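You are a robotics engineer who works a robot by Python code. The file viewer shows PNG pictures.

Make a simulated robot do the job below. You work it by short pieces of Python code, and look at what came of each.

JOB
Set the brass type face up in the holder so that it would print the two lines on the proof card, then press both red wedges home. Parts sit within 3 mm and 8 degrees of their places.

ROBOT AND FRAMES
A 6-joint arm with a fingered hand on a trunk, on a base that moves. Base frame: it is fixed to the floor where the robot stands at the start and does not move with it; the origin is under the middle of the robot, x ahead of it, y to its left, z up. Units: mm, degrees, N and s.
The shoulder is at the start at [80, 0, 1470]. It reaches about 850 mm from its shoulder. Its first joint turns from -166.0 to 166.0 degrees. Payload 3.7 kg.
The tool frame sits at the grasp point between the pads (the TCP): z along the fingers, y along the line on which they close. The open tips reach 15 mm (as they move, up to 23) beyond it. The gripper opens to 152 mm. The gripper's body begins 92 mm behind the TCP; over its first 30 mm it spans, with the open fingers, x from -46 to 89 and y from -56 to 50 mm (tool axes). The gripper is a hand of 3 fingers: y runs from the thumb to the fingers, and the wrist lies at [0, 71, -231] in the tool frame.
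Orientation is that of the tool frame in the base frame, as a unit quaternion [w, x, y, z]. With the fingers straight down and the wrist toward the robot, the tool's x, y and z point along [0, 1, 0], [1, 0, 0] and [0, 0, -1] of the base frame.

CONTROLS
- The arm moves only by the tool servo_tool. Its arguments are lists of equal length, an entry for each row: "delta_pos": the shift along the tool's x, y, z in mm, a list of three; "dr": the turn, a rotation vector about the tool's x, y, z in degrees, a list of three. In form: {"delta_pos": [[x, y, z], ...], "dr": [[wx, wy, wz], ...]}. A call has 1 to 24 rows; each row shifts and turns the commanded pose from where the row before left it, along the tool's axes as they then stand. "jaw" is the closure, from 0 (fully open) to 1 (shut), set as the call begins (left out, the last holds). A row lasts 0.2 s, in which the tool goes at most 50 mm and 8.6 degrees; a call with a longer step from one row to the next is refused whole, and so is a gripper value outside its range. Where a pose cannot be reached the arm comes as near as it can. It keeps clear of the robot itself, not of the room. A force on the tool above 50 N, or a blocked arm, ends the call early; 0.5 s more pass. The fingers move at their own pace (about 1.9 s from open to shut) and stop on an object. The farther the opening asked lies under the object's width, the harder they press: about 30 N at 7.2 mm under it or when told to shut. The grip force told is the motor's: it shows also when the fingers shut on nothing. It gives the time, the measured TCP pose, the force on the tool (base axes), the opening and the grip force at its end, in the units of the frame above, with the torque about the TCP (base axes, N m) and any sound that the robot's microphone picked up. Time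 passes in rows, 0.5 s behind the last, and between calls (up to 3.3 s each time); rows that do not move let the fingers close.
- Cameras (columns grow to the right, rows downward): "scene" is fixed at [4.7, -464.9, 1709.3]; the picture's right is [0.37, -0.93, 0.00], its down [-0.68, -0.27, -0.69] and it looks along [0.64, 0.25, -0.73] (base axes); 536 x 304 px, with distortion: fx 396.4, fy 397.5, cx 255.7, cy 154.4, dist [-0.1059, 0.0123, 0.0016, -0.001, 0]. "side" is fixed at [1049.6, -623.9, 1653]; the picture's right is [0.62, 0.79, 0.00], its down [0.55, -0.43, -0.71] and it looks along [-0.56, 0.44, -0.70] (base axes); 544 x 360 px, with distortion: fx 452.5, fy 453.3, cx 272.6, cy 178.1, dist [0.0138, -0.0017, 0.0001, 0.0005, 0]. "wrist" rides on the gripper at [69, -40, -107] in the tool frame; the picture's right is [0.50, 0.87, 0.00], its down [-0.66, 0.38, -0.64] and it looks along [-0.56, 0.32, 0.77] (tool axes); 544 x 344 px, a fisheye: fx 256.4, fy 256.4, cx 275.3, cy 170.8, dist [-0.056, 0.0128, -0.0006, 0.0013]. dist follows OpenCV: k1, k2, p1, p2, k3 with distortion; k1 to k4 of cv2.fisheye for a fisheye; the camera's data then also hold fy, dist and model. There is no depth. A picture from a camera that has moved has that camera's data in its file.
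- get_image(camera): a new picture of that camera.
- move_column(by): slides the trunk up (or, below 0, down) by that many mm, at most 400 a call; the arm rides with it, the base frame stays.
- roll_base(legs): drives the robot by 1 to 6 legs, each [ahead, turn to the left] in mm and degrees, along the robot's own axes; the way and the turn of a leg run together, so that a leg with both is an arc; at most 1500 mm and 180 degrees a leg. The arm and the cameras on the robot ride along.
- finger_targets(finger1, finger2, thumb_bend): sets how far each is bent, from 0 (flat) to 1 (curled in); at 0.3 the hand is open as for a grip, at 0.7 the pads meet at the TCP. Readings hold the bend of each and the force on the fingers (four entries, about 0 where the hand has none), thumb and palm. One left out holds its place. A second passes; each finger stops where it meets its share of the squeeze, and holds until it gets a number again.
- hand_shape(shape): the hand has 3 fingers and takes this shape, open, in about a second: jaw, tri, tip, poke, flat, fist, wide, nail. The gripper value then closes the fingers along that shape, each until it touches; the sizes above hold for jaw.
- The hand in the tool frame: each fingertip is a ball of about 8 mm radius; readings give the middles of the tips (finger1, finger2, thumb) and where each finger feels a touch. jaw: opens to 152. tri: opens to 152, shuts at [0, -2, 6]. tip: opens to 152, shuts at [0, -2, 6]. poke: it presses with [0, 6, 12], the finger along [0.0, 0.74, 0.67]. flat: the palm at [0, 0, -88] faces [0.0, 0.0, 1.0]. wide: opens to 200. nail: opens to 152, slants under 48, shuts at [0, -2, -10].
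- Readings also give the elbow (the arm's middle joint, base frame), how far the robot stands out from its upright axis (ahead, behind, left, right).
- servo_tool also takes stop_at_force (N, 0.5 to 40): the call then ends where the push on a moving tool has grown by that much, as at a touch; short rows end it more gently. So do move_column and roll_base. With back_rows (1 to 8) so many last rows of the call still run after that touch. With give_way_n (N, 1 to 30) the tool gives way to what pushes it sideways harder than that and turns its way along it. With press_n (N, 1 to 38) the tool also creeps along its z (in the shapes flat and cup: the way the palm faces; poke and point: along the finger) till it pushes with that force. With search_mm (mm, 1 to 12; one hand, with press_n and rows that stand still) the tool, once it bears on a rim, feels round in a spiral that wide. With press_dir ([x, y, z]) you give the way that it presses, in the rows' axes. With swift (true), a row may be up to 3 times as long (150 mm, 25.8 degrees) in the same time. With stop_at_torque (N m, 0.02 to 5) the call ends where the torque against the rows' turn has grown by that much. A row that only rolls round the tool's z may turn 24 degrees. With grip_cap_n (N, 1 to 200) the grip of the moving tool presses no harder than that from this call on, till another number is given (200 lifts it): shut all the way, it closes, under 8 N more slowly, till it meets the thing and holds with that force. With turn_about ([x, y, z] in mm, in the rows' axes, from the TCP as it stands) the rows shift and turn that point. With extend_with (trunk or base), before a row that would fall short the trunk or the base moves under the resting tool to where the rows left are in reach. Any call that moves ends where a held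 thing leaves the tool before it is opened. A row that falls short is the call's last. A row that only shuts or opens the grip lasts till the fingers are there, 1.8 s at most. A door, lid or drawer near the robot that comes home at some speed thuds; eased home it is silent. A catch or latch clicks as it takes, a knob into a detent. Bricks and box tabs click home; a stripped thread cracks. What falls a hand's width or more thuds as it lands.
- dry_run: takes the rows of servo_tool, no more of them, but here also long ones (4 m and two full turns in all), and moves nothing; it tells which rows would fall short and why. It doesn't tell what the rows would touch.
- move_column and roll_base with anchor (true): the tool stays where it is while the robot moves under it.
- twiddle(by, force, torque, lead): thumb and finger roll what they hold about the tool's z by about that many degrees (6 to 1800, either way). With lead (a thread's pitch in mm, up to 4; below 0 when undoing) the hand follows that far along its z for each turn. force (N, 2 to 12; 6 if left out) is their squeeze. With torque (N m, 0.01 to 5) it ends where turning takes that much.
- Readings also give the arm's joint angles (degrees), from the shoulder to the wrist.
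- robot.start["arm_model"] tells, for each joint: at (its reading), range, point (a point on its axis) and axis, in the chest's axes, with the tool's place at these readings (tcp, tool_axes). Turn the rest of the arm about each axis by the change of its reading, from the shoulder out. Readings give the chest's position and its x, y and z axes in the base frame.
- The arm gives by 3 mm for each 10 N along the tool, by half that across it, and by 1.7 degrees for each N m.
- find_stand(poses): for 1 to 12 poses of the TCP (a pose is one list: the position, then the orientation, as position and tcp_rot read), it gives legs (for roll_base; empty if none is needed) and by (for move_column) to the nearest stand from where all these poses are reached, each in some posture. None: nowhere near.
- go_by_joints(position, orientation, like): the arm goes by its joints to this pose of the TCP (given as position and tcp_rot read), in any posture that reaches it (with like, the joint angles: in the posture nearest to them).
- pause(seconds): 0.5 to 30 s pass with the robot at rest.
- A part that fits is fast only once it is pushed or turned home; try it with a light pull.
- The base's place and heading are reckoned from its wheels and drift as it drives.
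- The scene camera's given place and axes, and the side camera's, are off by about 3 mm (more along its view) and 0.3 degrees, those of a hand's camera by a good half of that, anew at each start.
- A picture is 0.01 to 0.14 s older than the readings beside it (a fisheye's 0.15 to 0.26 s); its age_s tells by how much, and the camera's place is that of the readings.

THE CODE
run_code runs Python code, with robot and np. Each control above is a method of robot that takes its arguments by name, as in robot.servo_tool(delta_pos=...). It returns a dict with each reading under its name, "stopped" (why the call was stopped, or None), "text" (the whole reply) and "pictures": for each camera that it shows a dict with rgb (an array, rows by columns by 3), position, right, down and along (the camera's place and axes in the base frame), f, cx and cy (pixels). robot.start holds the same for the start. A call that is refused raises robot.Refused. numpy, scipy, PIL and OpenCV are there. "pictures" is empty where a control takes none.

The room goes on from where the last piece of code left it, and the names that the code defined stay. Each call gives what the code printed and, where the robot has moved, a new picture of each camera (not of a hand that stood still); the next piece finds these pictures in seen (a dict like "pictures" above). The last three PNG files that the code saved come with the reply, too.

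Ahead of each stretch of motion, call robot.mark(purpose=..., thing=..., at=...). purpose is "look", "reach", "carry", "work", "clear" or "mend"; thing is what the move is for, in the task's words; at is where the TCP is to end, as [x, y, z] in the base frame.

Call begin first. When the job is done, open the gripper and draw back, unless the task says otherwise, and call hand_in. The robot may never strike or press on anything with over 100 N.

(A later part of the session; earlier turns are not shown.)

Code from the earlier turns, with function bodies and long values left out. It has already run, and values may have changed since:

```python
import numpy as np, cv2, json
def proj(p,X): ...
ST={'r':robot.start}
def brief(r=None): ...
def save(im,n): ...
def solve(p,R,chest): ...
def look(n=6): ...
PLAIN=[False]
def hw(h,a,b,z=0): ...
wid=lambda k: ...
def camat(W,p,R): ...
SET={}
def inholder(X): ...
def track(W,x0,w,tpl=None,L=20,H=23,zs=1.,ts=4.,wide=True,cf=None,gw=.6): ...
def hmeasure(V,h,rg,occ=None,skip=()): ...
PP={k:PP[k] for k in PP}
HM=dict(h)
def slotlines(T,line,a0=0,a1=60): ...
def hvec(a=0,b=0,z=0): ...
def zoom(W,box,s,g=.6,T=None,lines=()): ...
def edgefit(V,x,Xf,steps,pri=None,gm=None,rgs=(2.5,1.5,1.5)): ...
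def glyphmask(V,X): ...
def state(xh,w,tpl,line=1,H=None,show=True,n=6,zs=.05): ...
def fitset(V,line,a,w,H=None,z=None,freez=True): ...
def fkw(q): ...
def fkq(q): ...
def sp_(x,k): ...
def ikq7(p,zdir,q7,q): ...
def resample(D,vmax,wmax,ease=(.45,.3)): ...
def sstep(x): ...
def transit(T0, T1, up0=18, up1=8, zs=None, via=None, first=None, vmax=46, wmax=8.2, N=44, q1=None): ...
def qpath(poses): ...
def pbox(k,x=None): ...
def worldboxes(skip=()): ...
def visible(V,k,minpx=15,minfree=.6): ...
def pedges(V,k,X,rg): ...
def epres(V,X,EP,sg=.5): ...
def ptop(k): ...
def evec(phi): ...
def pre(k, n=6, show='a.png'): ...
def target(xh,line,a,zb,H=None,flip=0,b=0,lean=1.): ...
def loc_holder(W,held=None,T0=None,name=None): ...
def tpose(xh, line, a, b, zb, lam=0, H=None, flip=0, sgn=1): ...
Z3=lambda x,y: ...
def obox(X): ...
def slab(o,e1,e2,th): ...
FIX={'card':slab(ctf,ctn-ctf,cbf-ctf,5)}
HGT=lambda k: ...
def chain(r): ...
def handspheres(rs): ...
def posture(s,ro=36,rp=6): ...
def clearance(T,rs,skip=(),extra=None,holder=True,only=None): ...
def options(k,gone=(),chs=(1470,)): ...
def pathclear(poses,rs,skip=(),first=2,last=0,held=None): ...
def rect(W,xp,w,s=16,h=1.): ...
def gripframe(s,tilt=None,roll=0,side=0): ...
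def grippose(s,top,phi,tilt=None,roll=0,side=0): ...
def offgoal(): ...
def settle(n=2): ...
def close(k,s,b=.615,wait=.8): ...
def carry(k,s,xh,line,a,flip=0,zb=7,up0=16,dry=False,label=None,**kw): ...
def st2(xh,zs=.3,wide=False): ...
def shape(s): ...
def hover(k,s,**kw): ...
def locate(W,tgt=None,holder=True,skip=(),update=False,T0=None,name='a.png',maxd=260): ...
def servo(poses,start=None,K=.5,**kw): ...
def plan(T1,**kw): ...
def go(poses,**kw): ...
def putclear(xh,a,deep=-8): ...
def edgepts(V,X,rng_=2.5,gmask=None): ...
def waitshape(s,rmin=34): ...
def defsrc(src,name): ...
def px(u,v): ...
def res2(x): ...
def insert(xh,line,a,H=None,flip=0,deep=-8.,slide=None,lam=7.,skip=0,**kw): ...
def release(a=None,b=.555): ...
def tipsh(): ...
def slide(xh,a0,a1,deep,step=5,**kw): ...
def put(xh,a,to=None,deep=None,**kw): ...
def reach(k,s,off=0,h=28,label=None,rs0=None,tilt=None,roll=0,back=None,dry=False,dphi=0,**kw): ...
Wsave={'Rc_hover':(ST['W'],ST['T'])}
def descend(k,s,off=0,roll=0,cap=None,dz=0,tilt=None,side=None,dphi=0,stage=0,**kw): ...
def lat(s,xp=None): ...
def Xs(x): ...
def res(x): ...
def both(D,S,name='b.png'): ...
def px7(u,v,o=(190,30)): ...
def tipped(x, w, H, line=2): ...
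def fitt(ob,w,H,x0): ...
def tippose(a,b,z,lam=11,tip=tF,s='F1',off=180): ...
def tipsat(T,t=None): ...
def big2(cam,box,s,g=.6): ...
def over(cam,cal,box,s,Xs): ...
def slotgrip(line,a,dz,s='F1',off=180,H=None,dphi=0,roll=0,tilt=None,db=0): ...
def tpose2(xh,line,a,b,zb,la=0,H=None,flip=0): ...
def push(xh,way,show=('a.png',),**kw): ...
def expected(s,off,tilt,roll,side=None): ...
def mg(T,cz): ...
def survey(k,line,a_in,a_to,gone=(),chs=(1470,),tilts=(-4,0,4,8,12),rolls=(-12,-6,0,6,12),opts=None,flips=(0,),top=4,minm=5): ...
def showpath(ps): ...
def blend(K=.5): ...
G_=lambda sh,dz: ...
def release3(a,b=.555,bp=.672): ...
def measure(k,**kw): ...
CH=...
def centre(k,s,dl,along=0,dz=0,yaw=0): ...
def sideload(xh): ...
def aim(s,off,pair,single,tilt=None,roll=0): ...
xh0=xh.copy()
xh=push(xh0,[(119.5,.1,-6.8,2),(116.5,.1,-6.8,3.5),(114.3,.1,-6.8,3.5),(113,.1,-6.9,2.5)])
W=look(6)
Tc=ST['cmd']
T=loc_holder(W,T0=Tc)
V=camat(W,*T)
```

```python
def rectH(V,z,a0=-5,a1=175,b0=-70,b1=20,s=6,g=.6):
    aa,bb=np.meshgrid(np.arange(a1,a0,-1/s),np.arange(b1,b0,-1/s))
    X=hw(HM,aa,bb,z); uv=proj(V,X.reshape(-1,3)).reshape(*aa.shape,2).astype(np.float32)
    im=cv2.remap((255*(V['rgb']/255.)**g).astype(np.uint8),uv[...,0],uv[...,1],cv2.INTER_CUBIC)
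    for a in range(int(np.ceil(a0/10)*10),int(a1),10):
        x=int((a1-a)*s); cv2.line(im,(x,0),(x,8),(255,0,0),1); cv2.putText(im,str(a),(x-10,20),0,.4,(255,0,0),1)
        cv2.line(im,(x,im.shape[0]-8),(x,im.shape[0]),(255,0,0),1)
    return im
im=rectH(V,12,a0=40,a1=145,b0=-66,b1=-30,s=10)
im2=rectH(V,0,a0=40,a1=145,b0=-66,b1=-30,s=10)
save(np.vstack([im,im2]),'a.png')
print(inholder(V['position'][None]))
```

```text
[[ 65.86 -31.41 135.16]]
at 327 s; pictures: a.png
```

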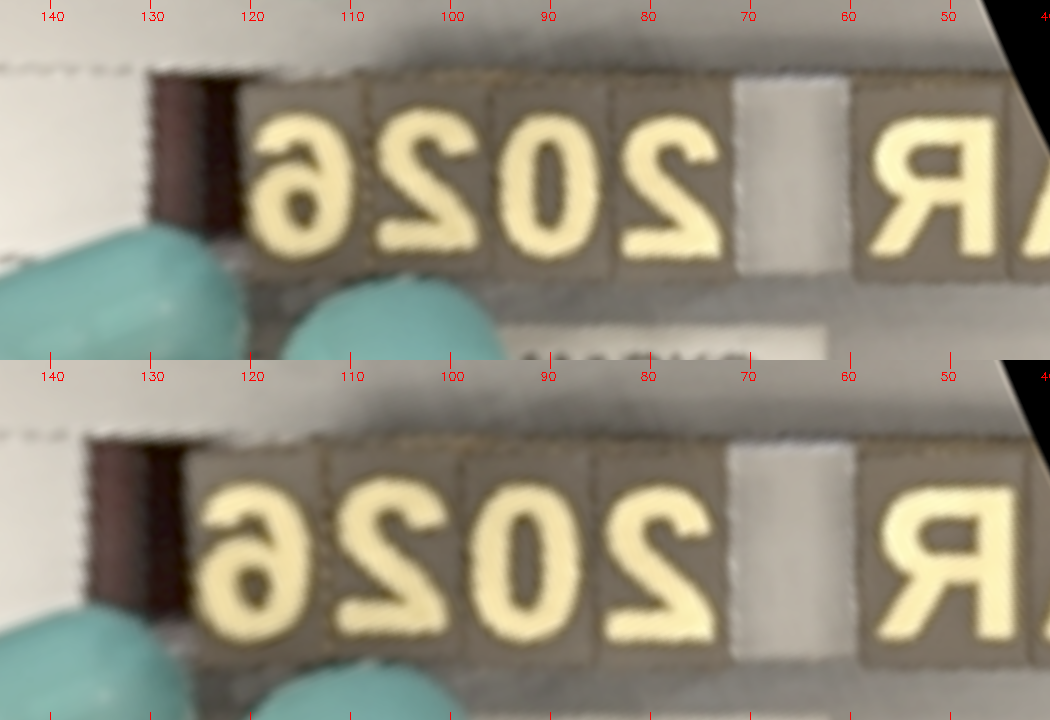

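```python
SET['6']=(2,114.7); SET['2b']=(2,102.3); SET['0']=(2,90.0)
print({k:np.round(v.min(0)).tolist()+np.round(v.max(0)).tolist() for k,v in FIX.items()})
survey('Tb',1,106,94,opts=[('T',0)],tilts=(0,4,8),rolls=(-6,0,6))
ps=reach('Tb','T',0,rs0={'T':36,'F1':14,'F2':14},via=[[700,-60,1010],[700,70,1005]],zs=975,dry=True)
print(len(ps)); print(np.array([p for p,R in ps]).round(0))
```

```text
{'card': [446.0, -7.0, 895.0, 647.0, 57.0, 986.0], 'gusset0': [601.0, -12.0, 891.0, 608.0, 23.0, 962.0], 'gusset1': [483.0, -4.0, 891.0, 489.0, 31.0, 963.0], 'holder': [567.0, -333.0, 894.0, 693.0, -117.0, 909.0]}
Tb T 0 flip 0 tilt 4 roll 6 (1470, (25, 77), (28, 143)) (12.8, 'P', 'T0')
Tb T 0 flip 0 tilt 0 roll 0 (1470, (14, 80), (27, 144)) (12.5, 'P', 'T0')
Tb T 0 flip 0 tilt 0 roll 6 (1470, (25, 86), (25, 146)) (12.9, 'P', 'T0')
Tb T 0 flip 0 tilt 8 roll 6 (1470, (21, 74), (32, 139)) (12.7, 'P', 'T0')
rows 17 q min [ -9.   8.   0.  45.   8. -94.  84.] max [ 26.  40.   0. 100.  44. -59. 155.] ik err 0.0 max tilt 10 end [ -9.  40.   0.  45.  44. -89.  84.]
path clearance [((16.8, 'Tb', 'F20'), 17)]
not moved
20
[[ 594. -194.  933.]
 [ 600. -187.  962.]
 [ 620. -160.  982.]
 [ 637. -135.  990.]
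 [ 652. -111.  996.]
 [ 665.  -89. 1000.]
 [ 676.  -67. 1002.]
 [ 685.  -44. 1005.]
 [ 692.  -21. 1006.]
 [ 696.    3. 1006.]
 [ 697.   27. 1005.]
 [ 697.   53. 1002.]
 [ 694.   79.  999.]
 [ 690.  108.  993.]
 [ 684.  141.  982.]
 [ 679.  167.  952.]
 [ 679.  167.  945.]
 [ 679.  167.  945.]
 [ 679.  167.  945.]
 [ 679.  167.  945.]]
at 327 s; pictures: none, as the robot has not moved
```

```python
print(mg(grippose('T',ptop('Tb'),PP['Tb'][2],2,3),1470))
ps=reach('Tb','T',0,rs0={'T':36,'F1':14,'F2':14},via=[[700,-60,1010],[700,70,1005]],zs=975,tilt=2,roll=3)
hover('Tb','T'); waitshape('T')
Wsave['Tb_hover']=(ST['W'],ST['T'])
```

```text
(21, 79)
rows 17 q min [-10.   8.   0.  53.   8. -94.  85.] max [ 26.  36.   0. 100.  42. -59. 155.] ik err 0.0 max tilt 10 end [-10.  36.   0.  53.  42. -89.  85.]
path clearance [((16.9, 'Tb', 'F20'), 17)]
t 331.4 pos [678.3, 165.4, 944.1] yaw -77.0 z [ 0.04  0.05 -1.  ] F [-0.7, 0.4, 0.5] w 30.6 ff 0.1 stop None
   q [-10.1, 36.0, 0.0, 52.3, 42.1, -88.6, 85.0] tips [[12.2, 7.4, 6.9], [-12.2, 6.7, 7.3], [0.6, -37.0, 6.1]] bend [0.67, 0.67, 0.55] [0.1, 0.1, 0.0, 0.1, 0.1, 0.1]
tips [[7.6, 4.4, 6.2], [-7.7, 5.4, 6.1], [0.6, -37.0, 6.1]]
shift [-0.39 -1.33 -0.54  0.03 -0.01 -0.09] holder pts 17
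   L [708.94   2.92   1.94] moved [ 0.3 -0.1 -0.5] n 15 e 0.18
   P [642.57 184.06   3.63] moved [-0.2  0.3  0.1] n 47 e 0.17
   5 [526.53 178.68   4.69] moved [-0. -0. -0.] n 24 e 0.09
   Tb [675.69 180.42 102.68] moved [-0.1  0.1 -0.3] n 73 e 0.08
tool [678.47 163.41 942.98] yaw -77.04 off cmd [-0.39 -3.15 -2.68] [-0.02  0.22 -0.14]
tips [[7.6, 4.4, 6.2], [-7.7, 5.4, 6.1], [0.6, -37.0, 6.1]]
at 333 s; pictures: scene, wrist, side, a.png
```

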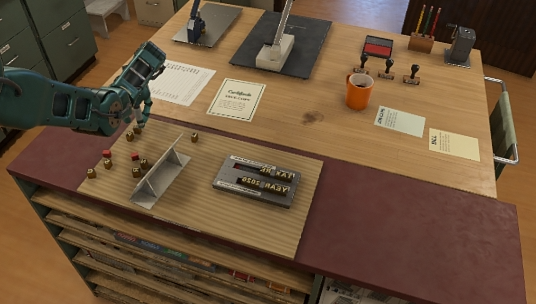

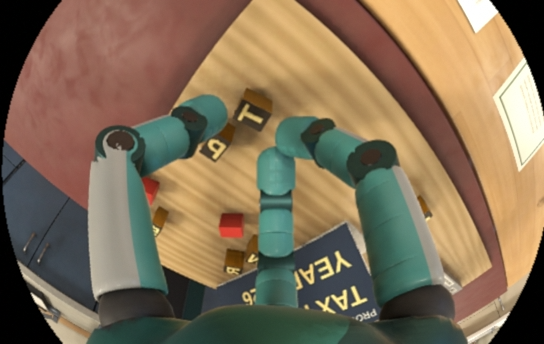

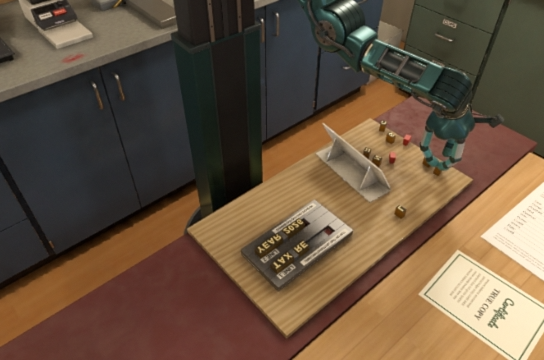

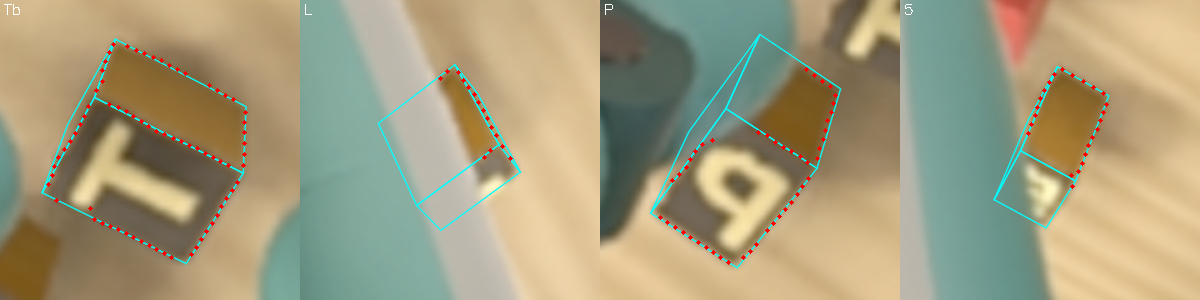

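```python
for pr,sg in [(1,0),(1,.8),(1.3,.5)]: print(pr,sg,aim('T',0,pr,sg,2,3))
r=descend('Tb','T',0,side=2.1,tilt=2,roll=3,cap=7); brief()
pre('Tb'); offgoal(); lat('T')
```

```text
1 0 {'side': np.float64(0.8172368779120087), 'dphi': np.float64(-1.8555705629225276), 'tilt': 2, 'roll': 3}
1 0.8 {'side': np.float64(1.3872238032107245), 'dphi': np.float64(-0.40939763026184706), 'tilt': 2, 'roll': 3}
1.3 0.5 {'side': np.float64(1.3353885171249464), 'dphi': np.float64(-1.4939553384614093), 'tilt': 2, 'roll': 3}
t 334.8 pos [679.3, 168.2, 918.4] yaw -77.0 z [ 0.04  0.04 -1.  ] F [-0.8, 0.2, 0.9] w 27.3 ff 0.0 stop None
   q [-10.5, 38.0, 0.0, 42.7, 42.5, -82.6, 80.1] tips [[7.6, 4.4, 6.2], [-7.7, 5.4, 6.1], [0.6, -37.0, 6.1]] bend [0.69, 0.7, 0.55] [0.0, 0.1, 0.0, 0.0, 0.1, 0.0]
shift [ 1.38  0.1  -0.04 -0.01 -0.03 -0.01] holder pts 18
   Tb [675.73 180.49 103.53] moved [0.  0.1 0.8] n 75 e 0.13
tool [678.42 166.4  917.53] yaw -77.23 off cmd [ 1.38  0.1  -0.04] [-0.01 -0.03 -0.01]
in tool [  0.51 -14.24   2.4   92.91  -1.98  -3.03] e 0.13 76
hand off its goal: toward single -0.21, across 1.37, up -0.04
tips in the piece frame (along, across, up) [[-18.8, -6.4, -4.1], [-19.1, 9.0, -4.8], [22.8, -1.4, -2.9]] single across -1.43 pair across 1.31
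at 335 s; pictures: scene, wrist, side, a.png
```

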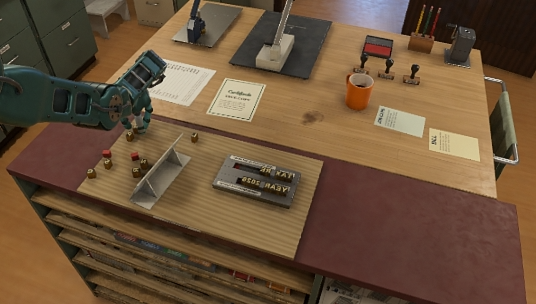

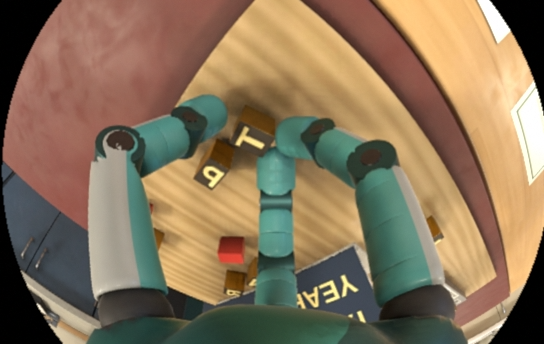

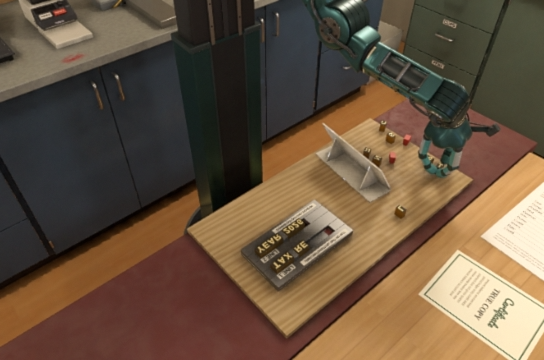

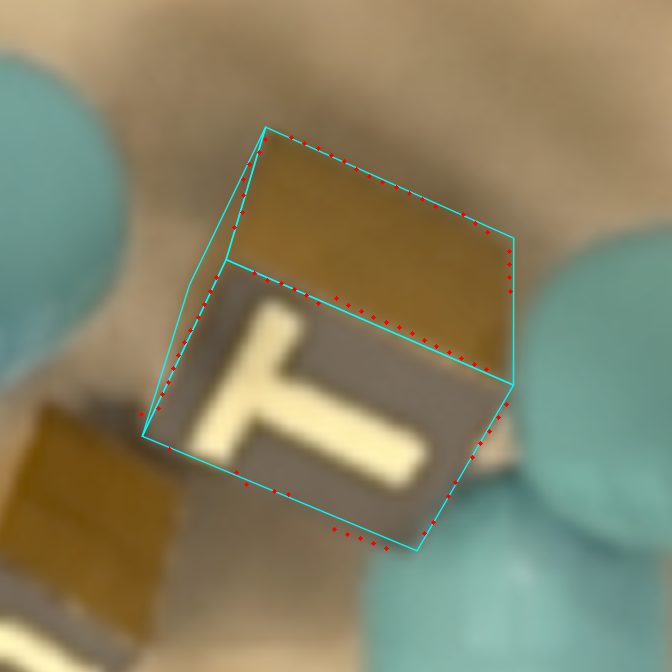

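```python
xh=close('Tb','T',.612,wait=1); lat('T',xh)
_=carry('Tb','T',xh,1,106,0,zb=8,zs=985,via=[[700,70,1022],[700,-60,1025]],dry=True,label='brass type T')
putclear(xh,106,-7); putclear(xh,94,-7)
```

```text
forces [2.6, 3.6, 0.0, 0.0, 6.4, 0.1] tips [[8.4, 4.8, 6.3], [-8.0, 5.7, 7.6], [0.4, -27.4, 6.9]] touch [[6.1, -0.8, 6.4], [-7.7, -1.4, 7.2], [-0.1, -22.8, 6.7]]
in hand [  0.42 -12.29   2.36  90.06  -0.64  -2.87] g 0.05 e 0.11 60
tips in the piece frame (along, across, up) [[-17.1, -8.2, -3.7], [-17.9, 8.2, -5.9], [15.2, -0.2, -4.4]] single across -0.22 pair across 0.00
rows 16 q min [-11.  18.   0.  45.  22. -94.  81.] max [ 29.  37.   0.  91.  42. -62. 144.] ik err 0.0 max tilt 4 end [ 29.  18.   0.  81.  22. -62. 143.]
path clearance [((10.5, 'Eb', 'F10'), 16)]
held piece clearance 8
not moved
clear at 106 shut [(3.6, 'Eb', 'F10'), (8.9, '6', 'F20')] open [(3.6, 'Eb', 'F10'), (8.9, '6', 'F20')]
clear at 94 shut [(-3.1, 'Eb', 'F10'), (5.3, 'Ra', 'F10')] open [(-3.1, 'Eb', 'F10'), (5.3, 'Ra', 'F10')]
at 337 s; pictures: scene, wrist, side, a.png
```

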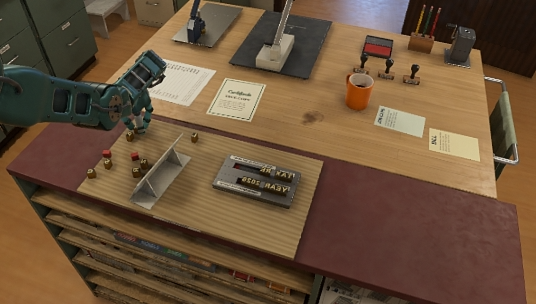

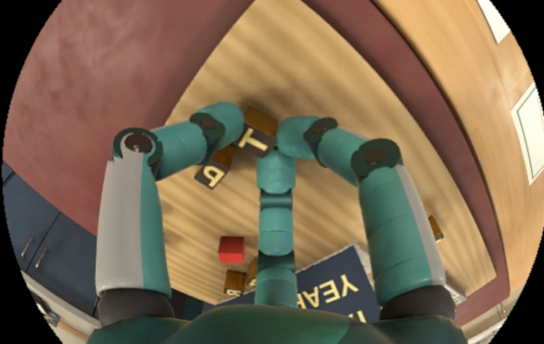

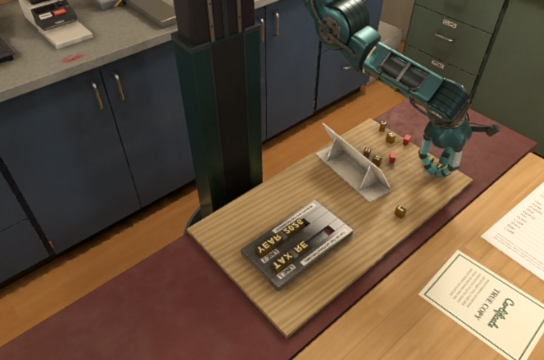

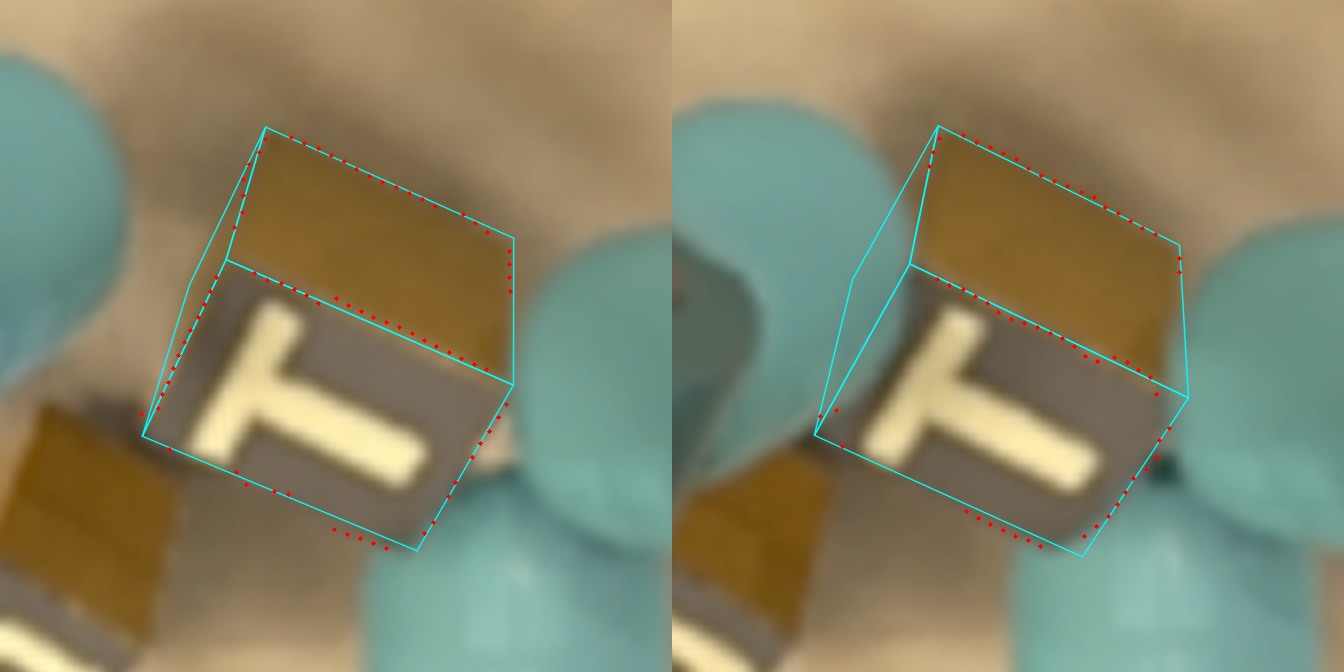

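```python
xh=carry('Tb','T',xh,1,106,0,zb=8,zs=985,via=[[700,70,1022],[700,-60,1025]],label='brass type T')
```

```text
rows 16 q min [-11.  18.   0.  45.  22. -94.  81.] max [ 29.  37.   0.  91.  42. -62. 144.] ik err 0.0 max tilt 4 end [ 29.  18.   0.  81.  22. -62. 143.]
path clearance [((10.5, 'Eb', 'F10'), 16)]
held piece clearance 8
forces [2.7, 3.3, 0.1, 0.0, 6.0, 0.0] tips [[8.4, 4.8, 6.3], [-8.0, 5.7, 7.6], [0.4, -27.4, 6.9]] None
loc 237 med px 0.22 shift [-0.56  0.63  0.42  0.22  0.01  0.07]
tool [ 641.15 -204.69  945.44] yaw -177.34 off cmd [0.47 0.24 4.45] [-0.08  0.04 -0.05]
in hand [  0.49 -12.32   2.36  89.56  -0.82  -1.57] e 0.13 far foot [105.51  10.86  12.85] near foot [105.7   -8.83  12.06]
top a,b,z [106.14   0.13  34.73] bottom [105.6    1.02  12.46] heading -0.5 lean a 1.4 b -2.3
at 341 s; pictures: scene, wrist, side, a.png
```

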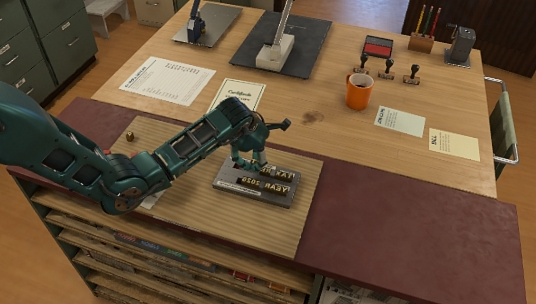

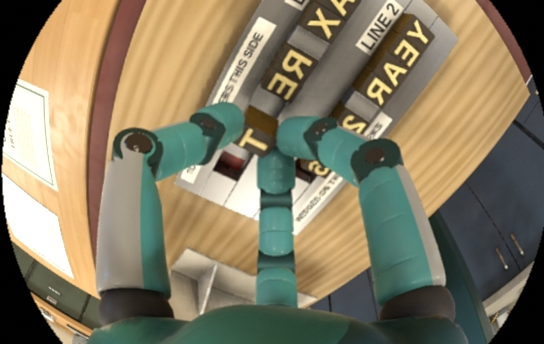

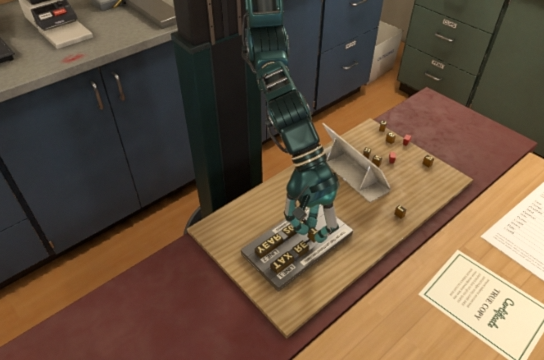

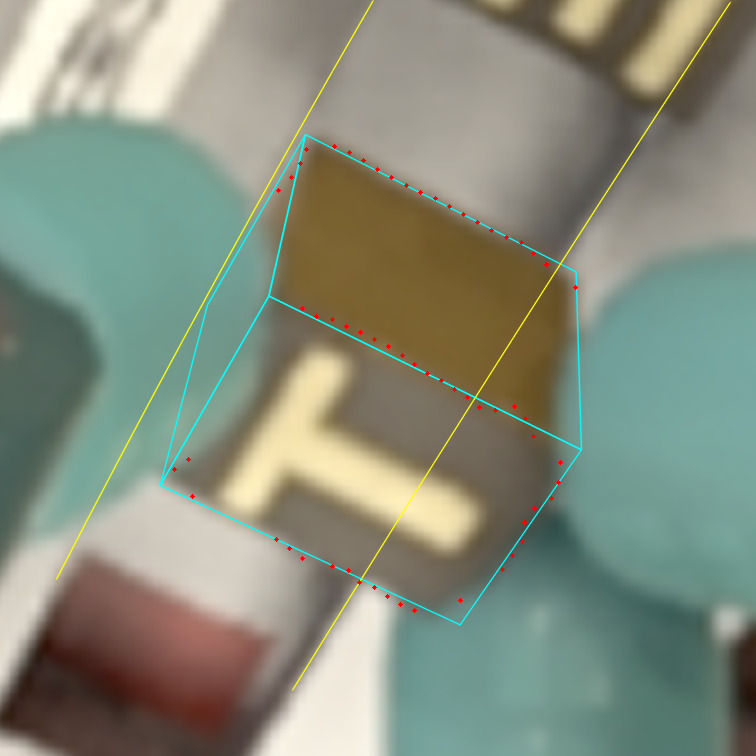

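```python
xh0=xh.copy(); xh=put(xh0,106,deep=-6.8); print(sideload(xh))
```

```text
deep -6.8
F [0.8, -0.3, -0.2] [2.3, 2.7, 0.1, 0.1, 6.4, 0.0] None
loc 273 med px 0.25 shift [-0.64  0.35 -0.42  0.18  0.05  0.03]
tool [ 640.   -204.67  925.63] yaw -176.87 off cmd [-0.91  0.35 -1.09] [-0.06 -0.1  -0.06]
in hand [  0.17 -12.38   2.99  91.23   1.99  -1.32] e 0.14 far foot [106.84   9.94  -7.97] near foot [106.27  -9.73  -8.97]
top a,b,z [106.67  -1.03  13.8 ] bottom [106.56   0.1   -8.47] heading 1.6 lean a 0.3 b -2.9
tips [[98.2, -18.1, 10.5], [114.6, -19.1, 8.7], [106.4, 14.1, 10.1]]
foot [106.6   0.1  -8.5] side force 1.9
(np.float64(0.9494931636052115), np.float64(1.8821530218878222))
at 344 s; pictures: scene, wrist, side, a.png
```

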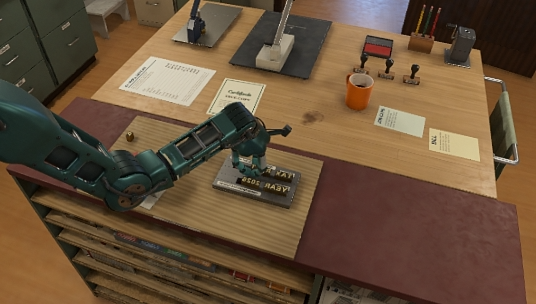

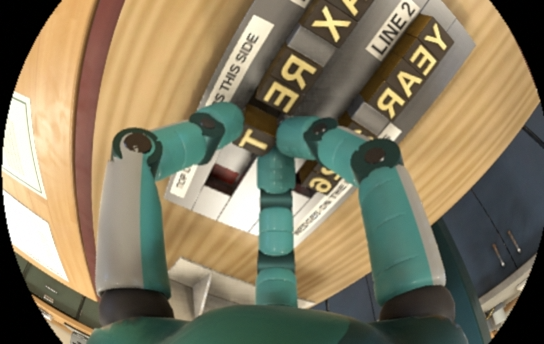

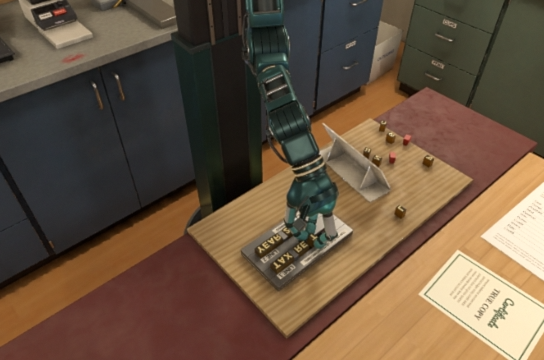

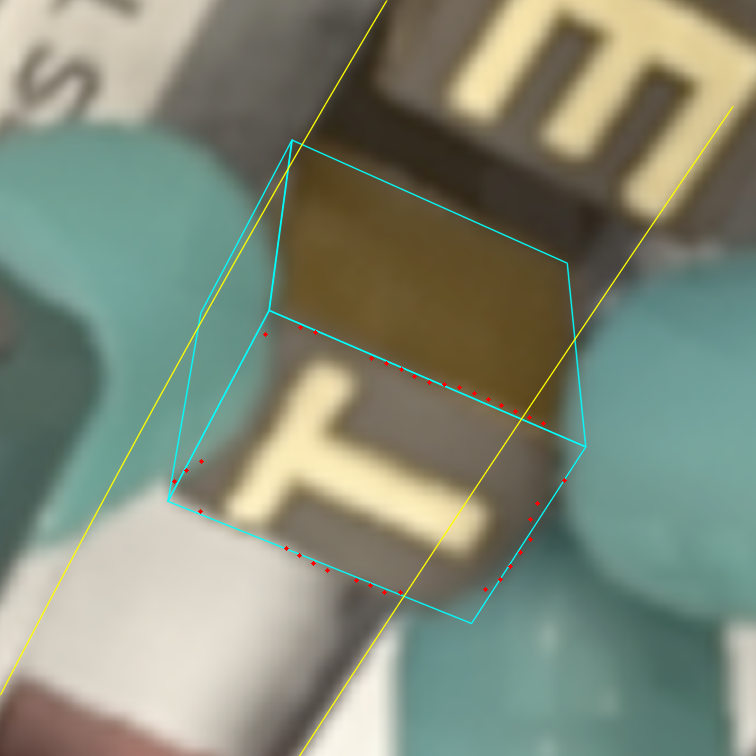

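```python
xh=push(xh0,[(104.5,.5,-6.2,2),(101.5,.5,-6,4),(98.5,.5,-6,4),(95.8,.5,-6,4),(94.2,.5,-6.2,2.5),(93.5,.5,-6.4,.5)])
V=camat(ST['W'],*ST['T']); save(rectH(V,12,a0=40,a1=145,b0=-22,b1=18,s=10),'c.png')
```

```text
pushed F [-1.0, 0.7, 0.8] [2.5, 2.1, 0.1, 0.1, 3.1, 0.0] None
loc 274 med px 0.21 shift [-0.14  0.46  0.37  0.26  0.    0.1 ]
tool [ 641.65 -218.39  927.45] yaw -176.79 off cmd [-0.55 -1.13  0.34] [0.33 0.31 0.02]
in hand [  0.58 -12.64   2.48  90.2    0.7   -2.16] e 0.15 far foot [92.8  10.52 -6.02] near foot [92.57 -9.17 -6.44]
top a,b,z [92.51  0.2  16.06] bottom [92.68  0.68 -6.23] heading 0.7 lean a -0.4 b -1.2
tips [[85.1, -16.0, 11.8], [100.8, -18.2, 10.5], [92.7, 15.0, 11.8]]
at 346 s; pictures: scene, wrist, side, a.png, b.png, c.png
```

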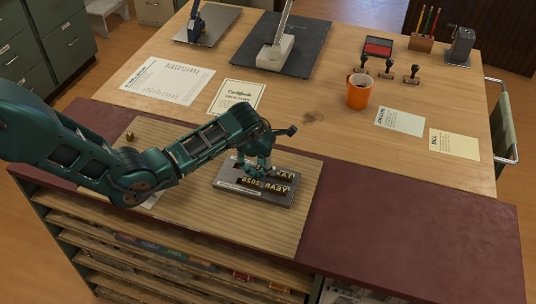

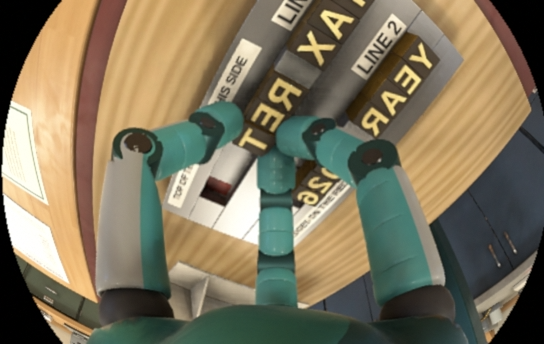

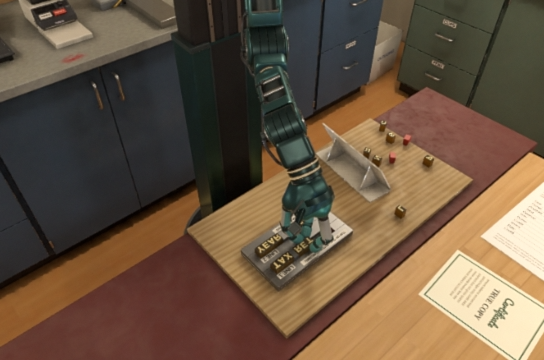

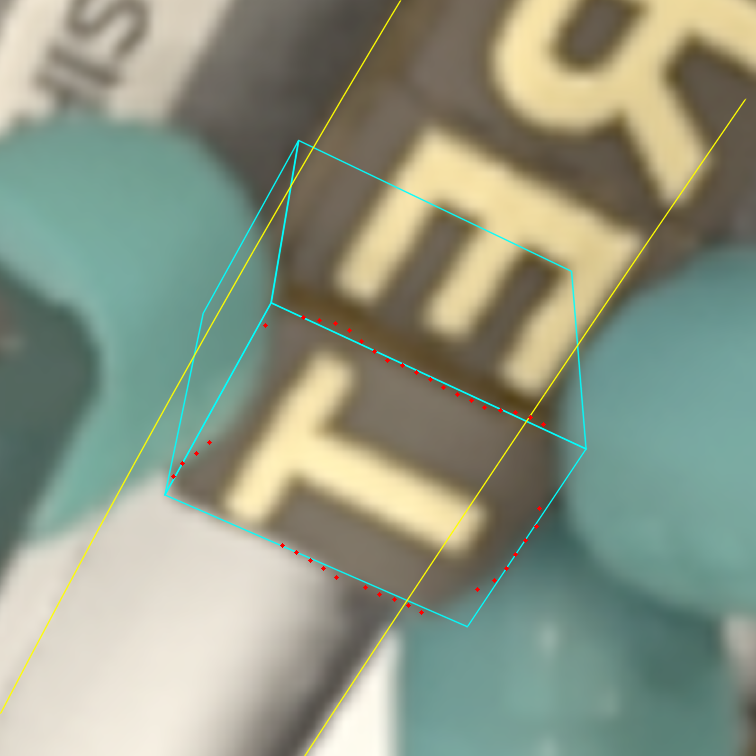

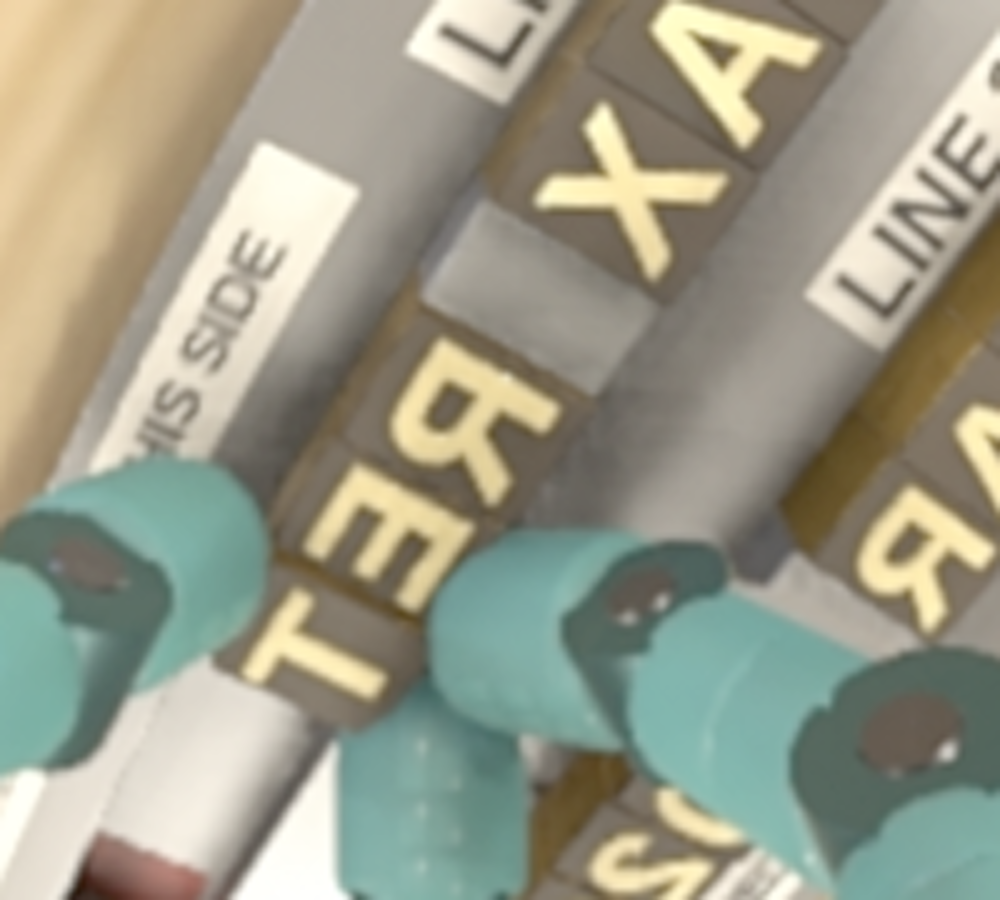

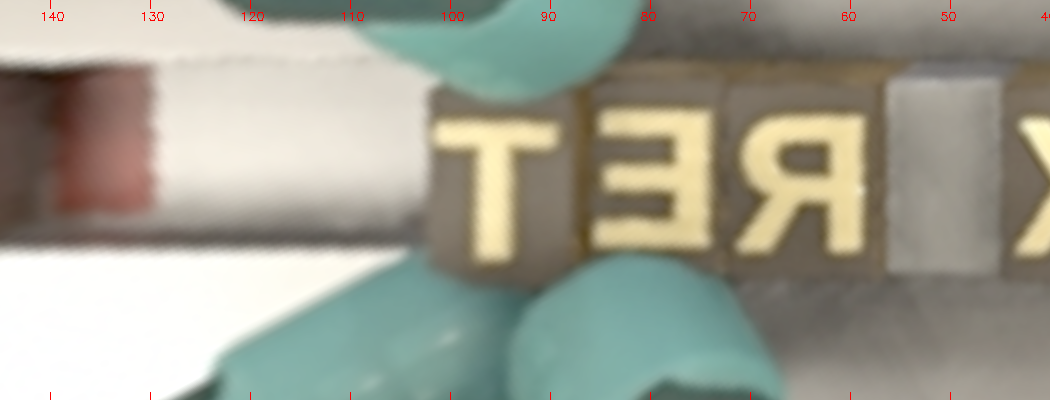

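```python
release3(93.4)
survey('U',1,120,108,opts=[('T',0),('F1',180)],tilts=(-4,0,4,8),rolls=(-6,0,4,8,12),top=3)
survey('Rb',1,135,123.5,gone=('U',),tilts=(-4,0,4,8),rolls=(-12,-6,0,6,12),top=2)
survey('N',1,150,139,gone=('U','Rb'),tilts=(-4,0,4,8),rolls=(-12,-6,0,6,12),top=1,flips=(0,180))
```

```text
released [0.0, 0.1, 0.0, 0.0, 0.0, 0.0] [[10.9, 6.0, 6.8], [-11.7, 6.8, 7.3], [0.1, -39.2, 6.4]] [-0.1, -0.4, -0.6]
U T 0 flip 0 tilt -4 roll 12 (1470, (14, 89), (17, 154)) (7.5, '5', 'F10')
U T 0 flip 0 tilt 0 roll 12 (1470, (13, 86), (20, 151)) (6.0, '5', 'F10')
U T 0 flip 0 tilt -4 roll 8 (1470, (11, 91), (19, 152)) (6.5, '5', 'F10')
U F1 180 flip 0 tilt 4 roll 0 (1470, (17, 154), (34, -137)) (13.8, '5', 'F10')
U F1 180 flip 0 tilt 0 roll 0 (1470, (19, 152), (34, -137)) (13.4, '5', 'F10')
U F1 180 flip 0 tilt 4 roll 4 (1470, (16, 155), (32, -139)) (13.6, '5', 'F10')
Rb F1 180 flip 0 tilt 4 roll 0 (1470, (34, 135), (35, -136)) (10.0, 'N', 'F10')
Rb F1 180 flip 0 tilt 0 roll 0 (1470, (32, 133), (36, -135)) (9.9, 'card', 'F10')
Rb F2 0 flip 0 tilt -4 roll 0 (1470, (13, -158), (13, -81)) (-1.6, 'N', 'T0')
Rb F2 0 flip 0 tilt -4 roll 6 (1470, (15, -156), (12, -78)) (-0.3, 'N', 'T0')
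N T 0 flip 0 tilt 4 roll -12 (1470, (5, 166), (25, 146)) (-7.2, 'card', 'F12')
N F1 180 flip 0 tilt -4 roll 0 (1470, (30, -118), (38, -133)) (1.9, 'w2', 'F20')
N F2 180 flip 0 tilt -4 roll 0 (1470, (23, 108), (23, 89)) (1.9, 'w2', 'T0')
N F2 180 flip 180 tilt 4 roll 6 (1470, (17, 111), (14, -76)) (0.8, 'w2', 'T0')
at 347 s; pictures: scene, wrist, side
```

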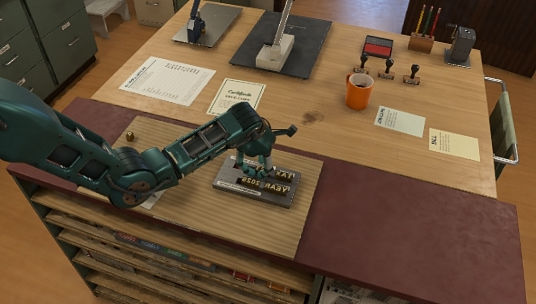

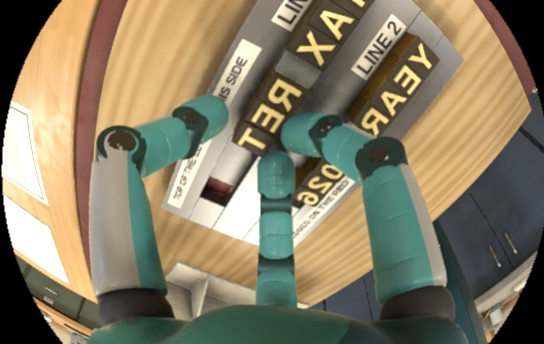

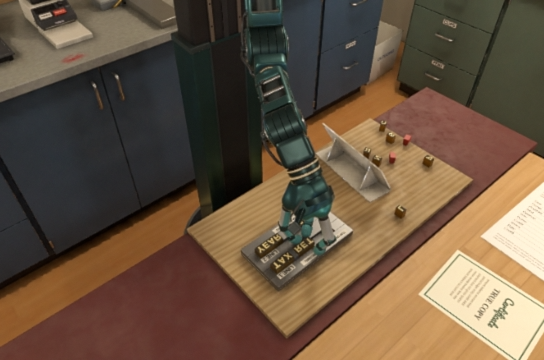

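```python
for tl,ro in [(-2,8),(0,8),(-2,9),(0,6),(-2,6)]:
    T=grippose('T',ptop('U'),PP['U'][2],tl,ro,2); print(tl,ro,mg(T,1470),mg((T[0]+[0,0,28],T[1]),1470),solve(*T,CH)[0].round(0),clearance(T,posture('T'),('U',))[:3])
ps=reach('U','T',0,rs0={'T':38,'F1':14,'F2':14},via=[[590,-60,1026],[520,80,1026]],zs=992,tilt=-2,roll=8,dry=True)
print(np.array([p for p,R in ps]).round(0))
```

```text
-2 8 (16, 85) (12, 89) [-22.   2.   0. 100.  39. -98.  86.] [(6.5, '5', 'F10'), (38.7, 'w1', 'F11'), (74.9, 'w2', 'F11')]
0 8 (16, 84) (11, 88) [-21.   2.   0.  99.  41. -99.  85.] [(5.7, '5', 'F10'), (38.1, 'w1', 'F11'), (73.8, 'w2', 'F11')]
-2 9 (17, 85) (12, 89) [-22.   1.   0. 100.  39. -97.  85.] [(6.7, '5', 'F10'), (39.1, 'w1', 'F11'), (75.2, 'w2', 'F11')]
0 6 (14, 85) (10, 90) [ -21.    4.    0.   97.   41. -100.   86.] [(5.2, '5', 'F10'), (37.3, 'w1', 'F11'), (73.4, 'w2', 'F11')]
-2 6 (15, 87) (10, 91) [ -23.    3.    0.   98.   39. -100.   87.] [(6.0, '5', 'F10'), (37.9, 'w1', 'F11'), (74.5, 'w2', 'F11')]
rows 18 q min [ -22.    3.    0.   75.   23. -111.   90.] max [ 31.  22.   0. 120.  43. -63. 141.] ik err 0.0 max tilt 8 end [ -22.    3.    0.  105.   40. -103.   90.]
path clearance [((17.1, 'U', 'F20'), 18)]
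not moved
[[ 642. -218.  933.]
 [ 640. -213.  965.]
 [ 630. -184.  993.]
 [ 619. -152. 1006.]
 [ 609. -123. 1012.]
 [ 599.  -96. 1017.]
 [ 589.  -70. 1020.]
 [ 579.  -45. 1022.]
 [ 569.  -21. 1024.]
 [ 558.    3. 1024.]
 [ 547.   27. 1024.]
 [ 537.   52. 1022.]
 [ 526.   78. 1020.]
 [ 515.  106. 1015.]
 [ 504.  137. 1008.]
 [ 493.  171.  991.]
 [ 487.  189.  954.]
 [ 487.  189.  947.]
 [ 487.  189.  947.]
 [ 487.  189.  947.]
 [ 487.  189.  947.]]
at 347 s; pictures: none, as the robot has not moved
```

```python
ps=reach('U','T',0,rs0={'T':38,'F1':14,'F2':14},via=[[590,-60,1026],[520,80,1026]],zs=992,tilt=-2,roll=7)
hover('U','T'); waitshape('T')
Wsave['U_hover']=(ST['W'],ST['T'])
```

```text
rows 18 q min [ -23.    3.    0.   75.   23. -111.   90.] max [ 31.  22.   0. 119.  43. -63. 141.] ik err 0.0 max tilt 7 end [ -23.    3.    0.  104.   40. -103.   90.]
path clearance [((17.3, 'U', 'F20'), 18)]
t 350.8 pos [489.2, 191.1, 941.6] yaw -59.8 z [ 0.12  0.03 -0.99] F [0.9, 0.0, -0.1] w 30.6 ff 0.0 stop None
   q [-22.7, 3.8, 0.0, 102.9, 39.3, -102.4, 90.3] tips [[12.7, 6.5, 6.5], [-11.3, 6.7, 6.4], [0.5, -36.9, 5.9]] bend [0.67, 0.67, 0.55] [0.1, 0.0, 0.1, 0.1, 0.0, 0.0]
tips [[7.8, 5.0, 5.6], [-8.3, 3.8, 6.2], [0.5, -36.9, 5.9]]
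shift [ 0.8  -1.32  0.41  0.03  0.03 -0.02] holder pts 1
   P [643.07 183.91   2.41] moved [ 0.3  0.1 -1.1] n 56 e 0.17
   N [565.18  84.44  18.99] moved [ 0.1 -0.1 -0.1] n 17 e 0.09
   5 [526.48 178.72   3.36] moved [-0.1  0.  -1.3] n 51 e 0.13
   U [479.56 201.56 121.38] moved [-0.9  0.3  0.6] n 66 e 0.07
tool [489.92 189.37 942.49] yaw -59.84 off cmd [ 2.67  0.21 -4.14] [-0.28 -0.03 -0.4 ]
tips [[7.8, 5.0, 5.6], [-8.3, 3.8, 6.2], [0.5, -36.9, 5.9]]
at 353 s; pictures: scene, wrist, side, a.png
```

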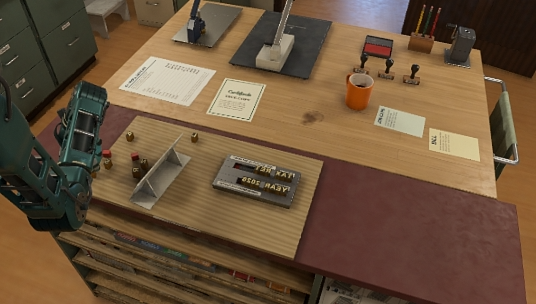

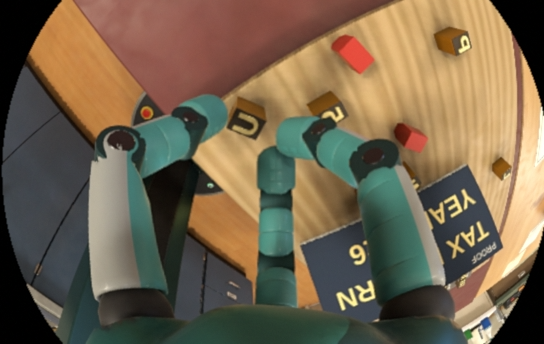

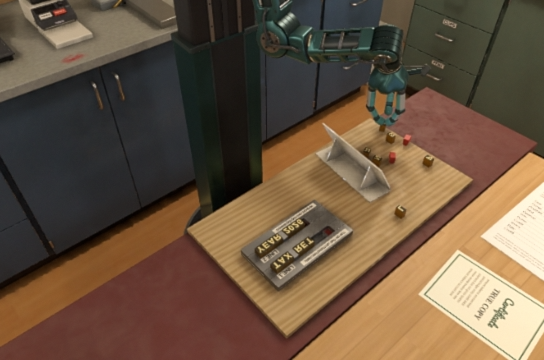

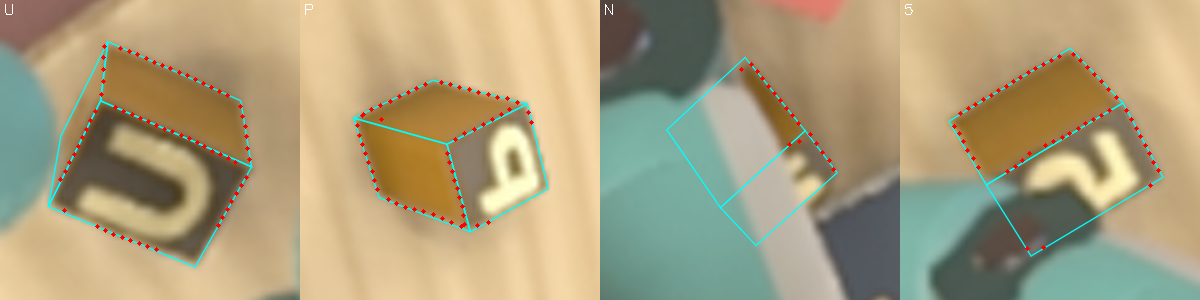

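```python
kw=aim('T',0,1.0,.4,-2,7); print(kw)
r=descend('U','T',0,cap=7,dz=.5,**kw); brief()
pre('U'); offgoal(); lat('T'); Wsave['U_down']=(ST['W'],ST['T'])
```

```text
{'side': np.float64(1.4743556754628888), 'dphi': np.float64(-0.709639257153861), 'tilt': -2, 'roll': 7}
t 354.2 pos [485.7, 190.3, 918.9] yaw -59.2 z [ 0.12  0.03 -0.99] F [0.2, -0.3, -0.5] w 26.9 ff 0.1 stop None
   q [-22.8, 2.9, 0.0, 98.9, 38.8, -98.8, 86.8] tips [[7.8, 5.0, 5.6], [-8.3, 3.8, 6.2], [0.5, -36.9, 5.9]] bend [0.7, 0.7, 0.55] [0.0, 0.0, 0.1, 0.0, 0.1, 0.0]
shift [1.34 0.36 0.13 0.01 0.02 0.07] holder pts 0
   U [479.46 201.61 121.12] moved [-0.1  0.  -0.3] n 91 e 0.15
tool [486.68 189.18 919.11] yaw -59.50 off cmd [1.34 0.36 0.13] [0.01 0.02 0.07]
in tool [ -0.27 -14.51   2.95  90.35   1.97  -6.99] e 0.14 92
hand off its goal: toward single -0.38, across 1.34, up 0.13
tips in the piece frame (along, across, up) [[-19.6, -8.2, -1.0], [-18.4, 7.7, -3.6], [22.3, -1.3, -3.6]] single across -1.31 pair across -0.22
at 354 s; pictures: scene, wrist, side, a.png
```

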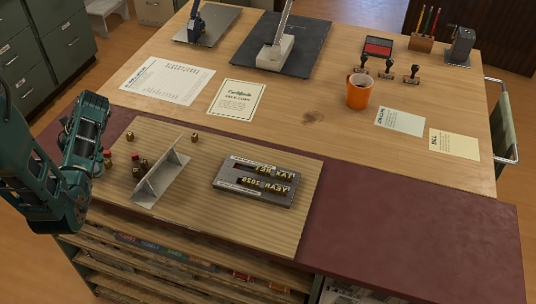

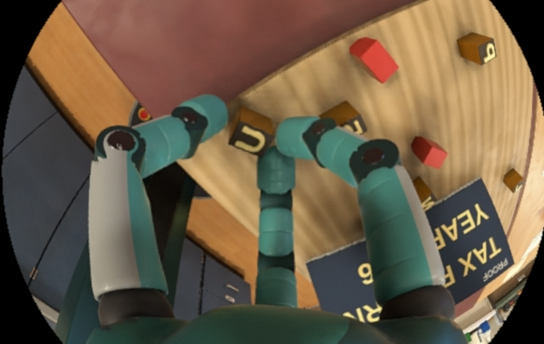

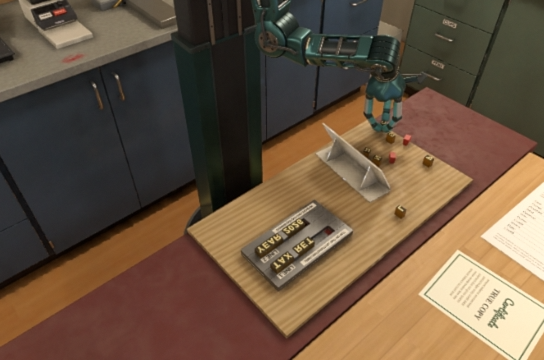

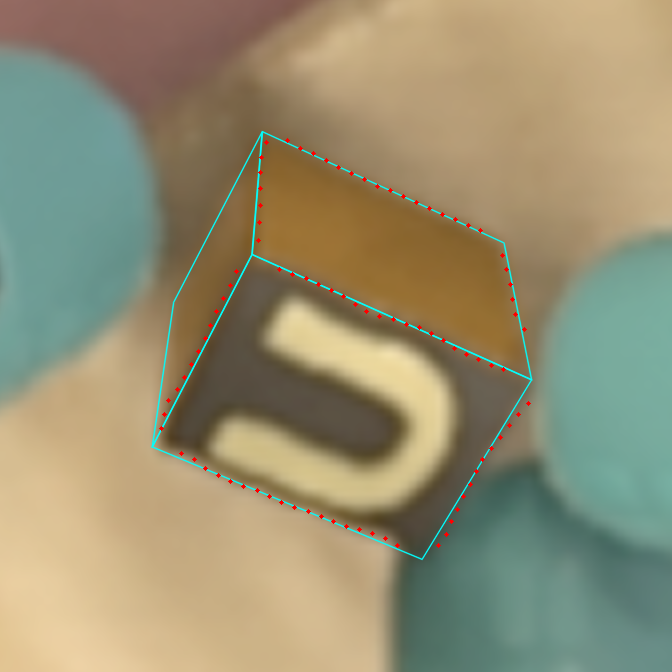

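```python
L=centre('U','T',1.2,along=.6,dz=-1.6)
ok=abs(np.delete(L,2,0)[:,1].mean()-.8)<1.0 and L[0,2]<-1.8
print(ok)
if ok:
    xh=close('U','T',.612,wait=1); lat('T',xh)
    _=carry('U','T',xh,1,120,0,zb=8,zs=1002,via=[[520,80,1042],[590,-60,1042]],dry=True)
    putclear(xh,120,-7); putclear(xh,108,-7)
```

```text
shift [-0.01 -0.53  0.36  0.01  0.03  0.05] holder pts 0
   U [479.48 201.62 121.25] moved [-0.1  0.1 -0.1] n 87 e 0.10
tool [485.33 188.55 917.87] yaw -59.45 off cmd [-0.01 -0.53  0.36] [0.01 0.03 0.05]
in tool [  1.39 -14.33   1.91  90.51   1.94  -6.97] e 0.10 88
hand off its goal: toward single -0.45, across -0.28, up 0.36
tips in the piece frame (along, across, up) [[-19.5, -6.6, -2.2], [-18.2, 9.3, -4.8], [22.4, 0.2, -4.8]] single across 0.15 pair across 1.35
True
forces [3.5, 2.8, 0.0, 0.0, 6.0, 0.0] tips [[8.5, 3.7, 7.0], [-8.1, 5.0, 5.6], [0.1, -28.6, 6.6]] touch [[7.3, -1.9, 5.5], [-4.9, -0.3, 5.9], [-0.3, -22.3, 7.5]]
in hand [  2.21 -12.15   2.08  90.93   2.24  -8.11] g 0.04 e 0.10 60
tips in the piece frame (along, across, up) [[-16.1, -6.6, -3.4], [-17.1, 10.0, -4.3], [16.3, 1.1, -5.4]] single across 1.14 pair across 1.71
rows 18 q min [ -23.    3.    0.   84.   12. -109.   88.] max [ 24.  17.   0. 125.  40. -62. 150.] ik err 0.0 max tilt 8 end [ 24.  17.   0.  84.  12. -62. 150.]
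path clearance [((12.5, 'Tb', 'F10'), 18)]
held piece clearance 8
not moved
clear at 120 shut [(5.9, 'Tb', 'F10'), (10.6, '2b', 'F10')] open [(5.9, 'Tb', 'F10'), (10.6, '2b', 'F10')]
clear at 108 shut [(-2.3, 'Tb', 'F10'), (7.1, 'Eb', 'F10')] open [(-2.3, 'Tb', 'F10'), (7.1, 'Eb', 'F10')]
at 357 s; pictures: scene, wrist, side, a.png
```

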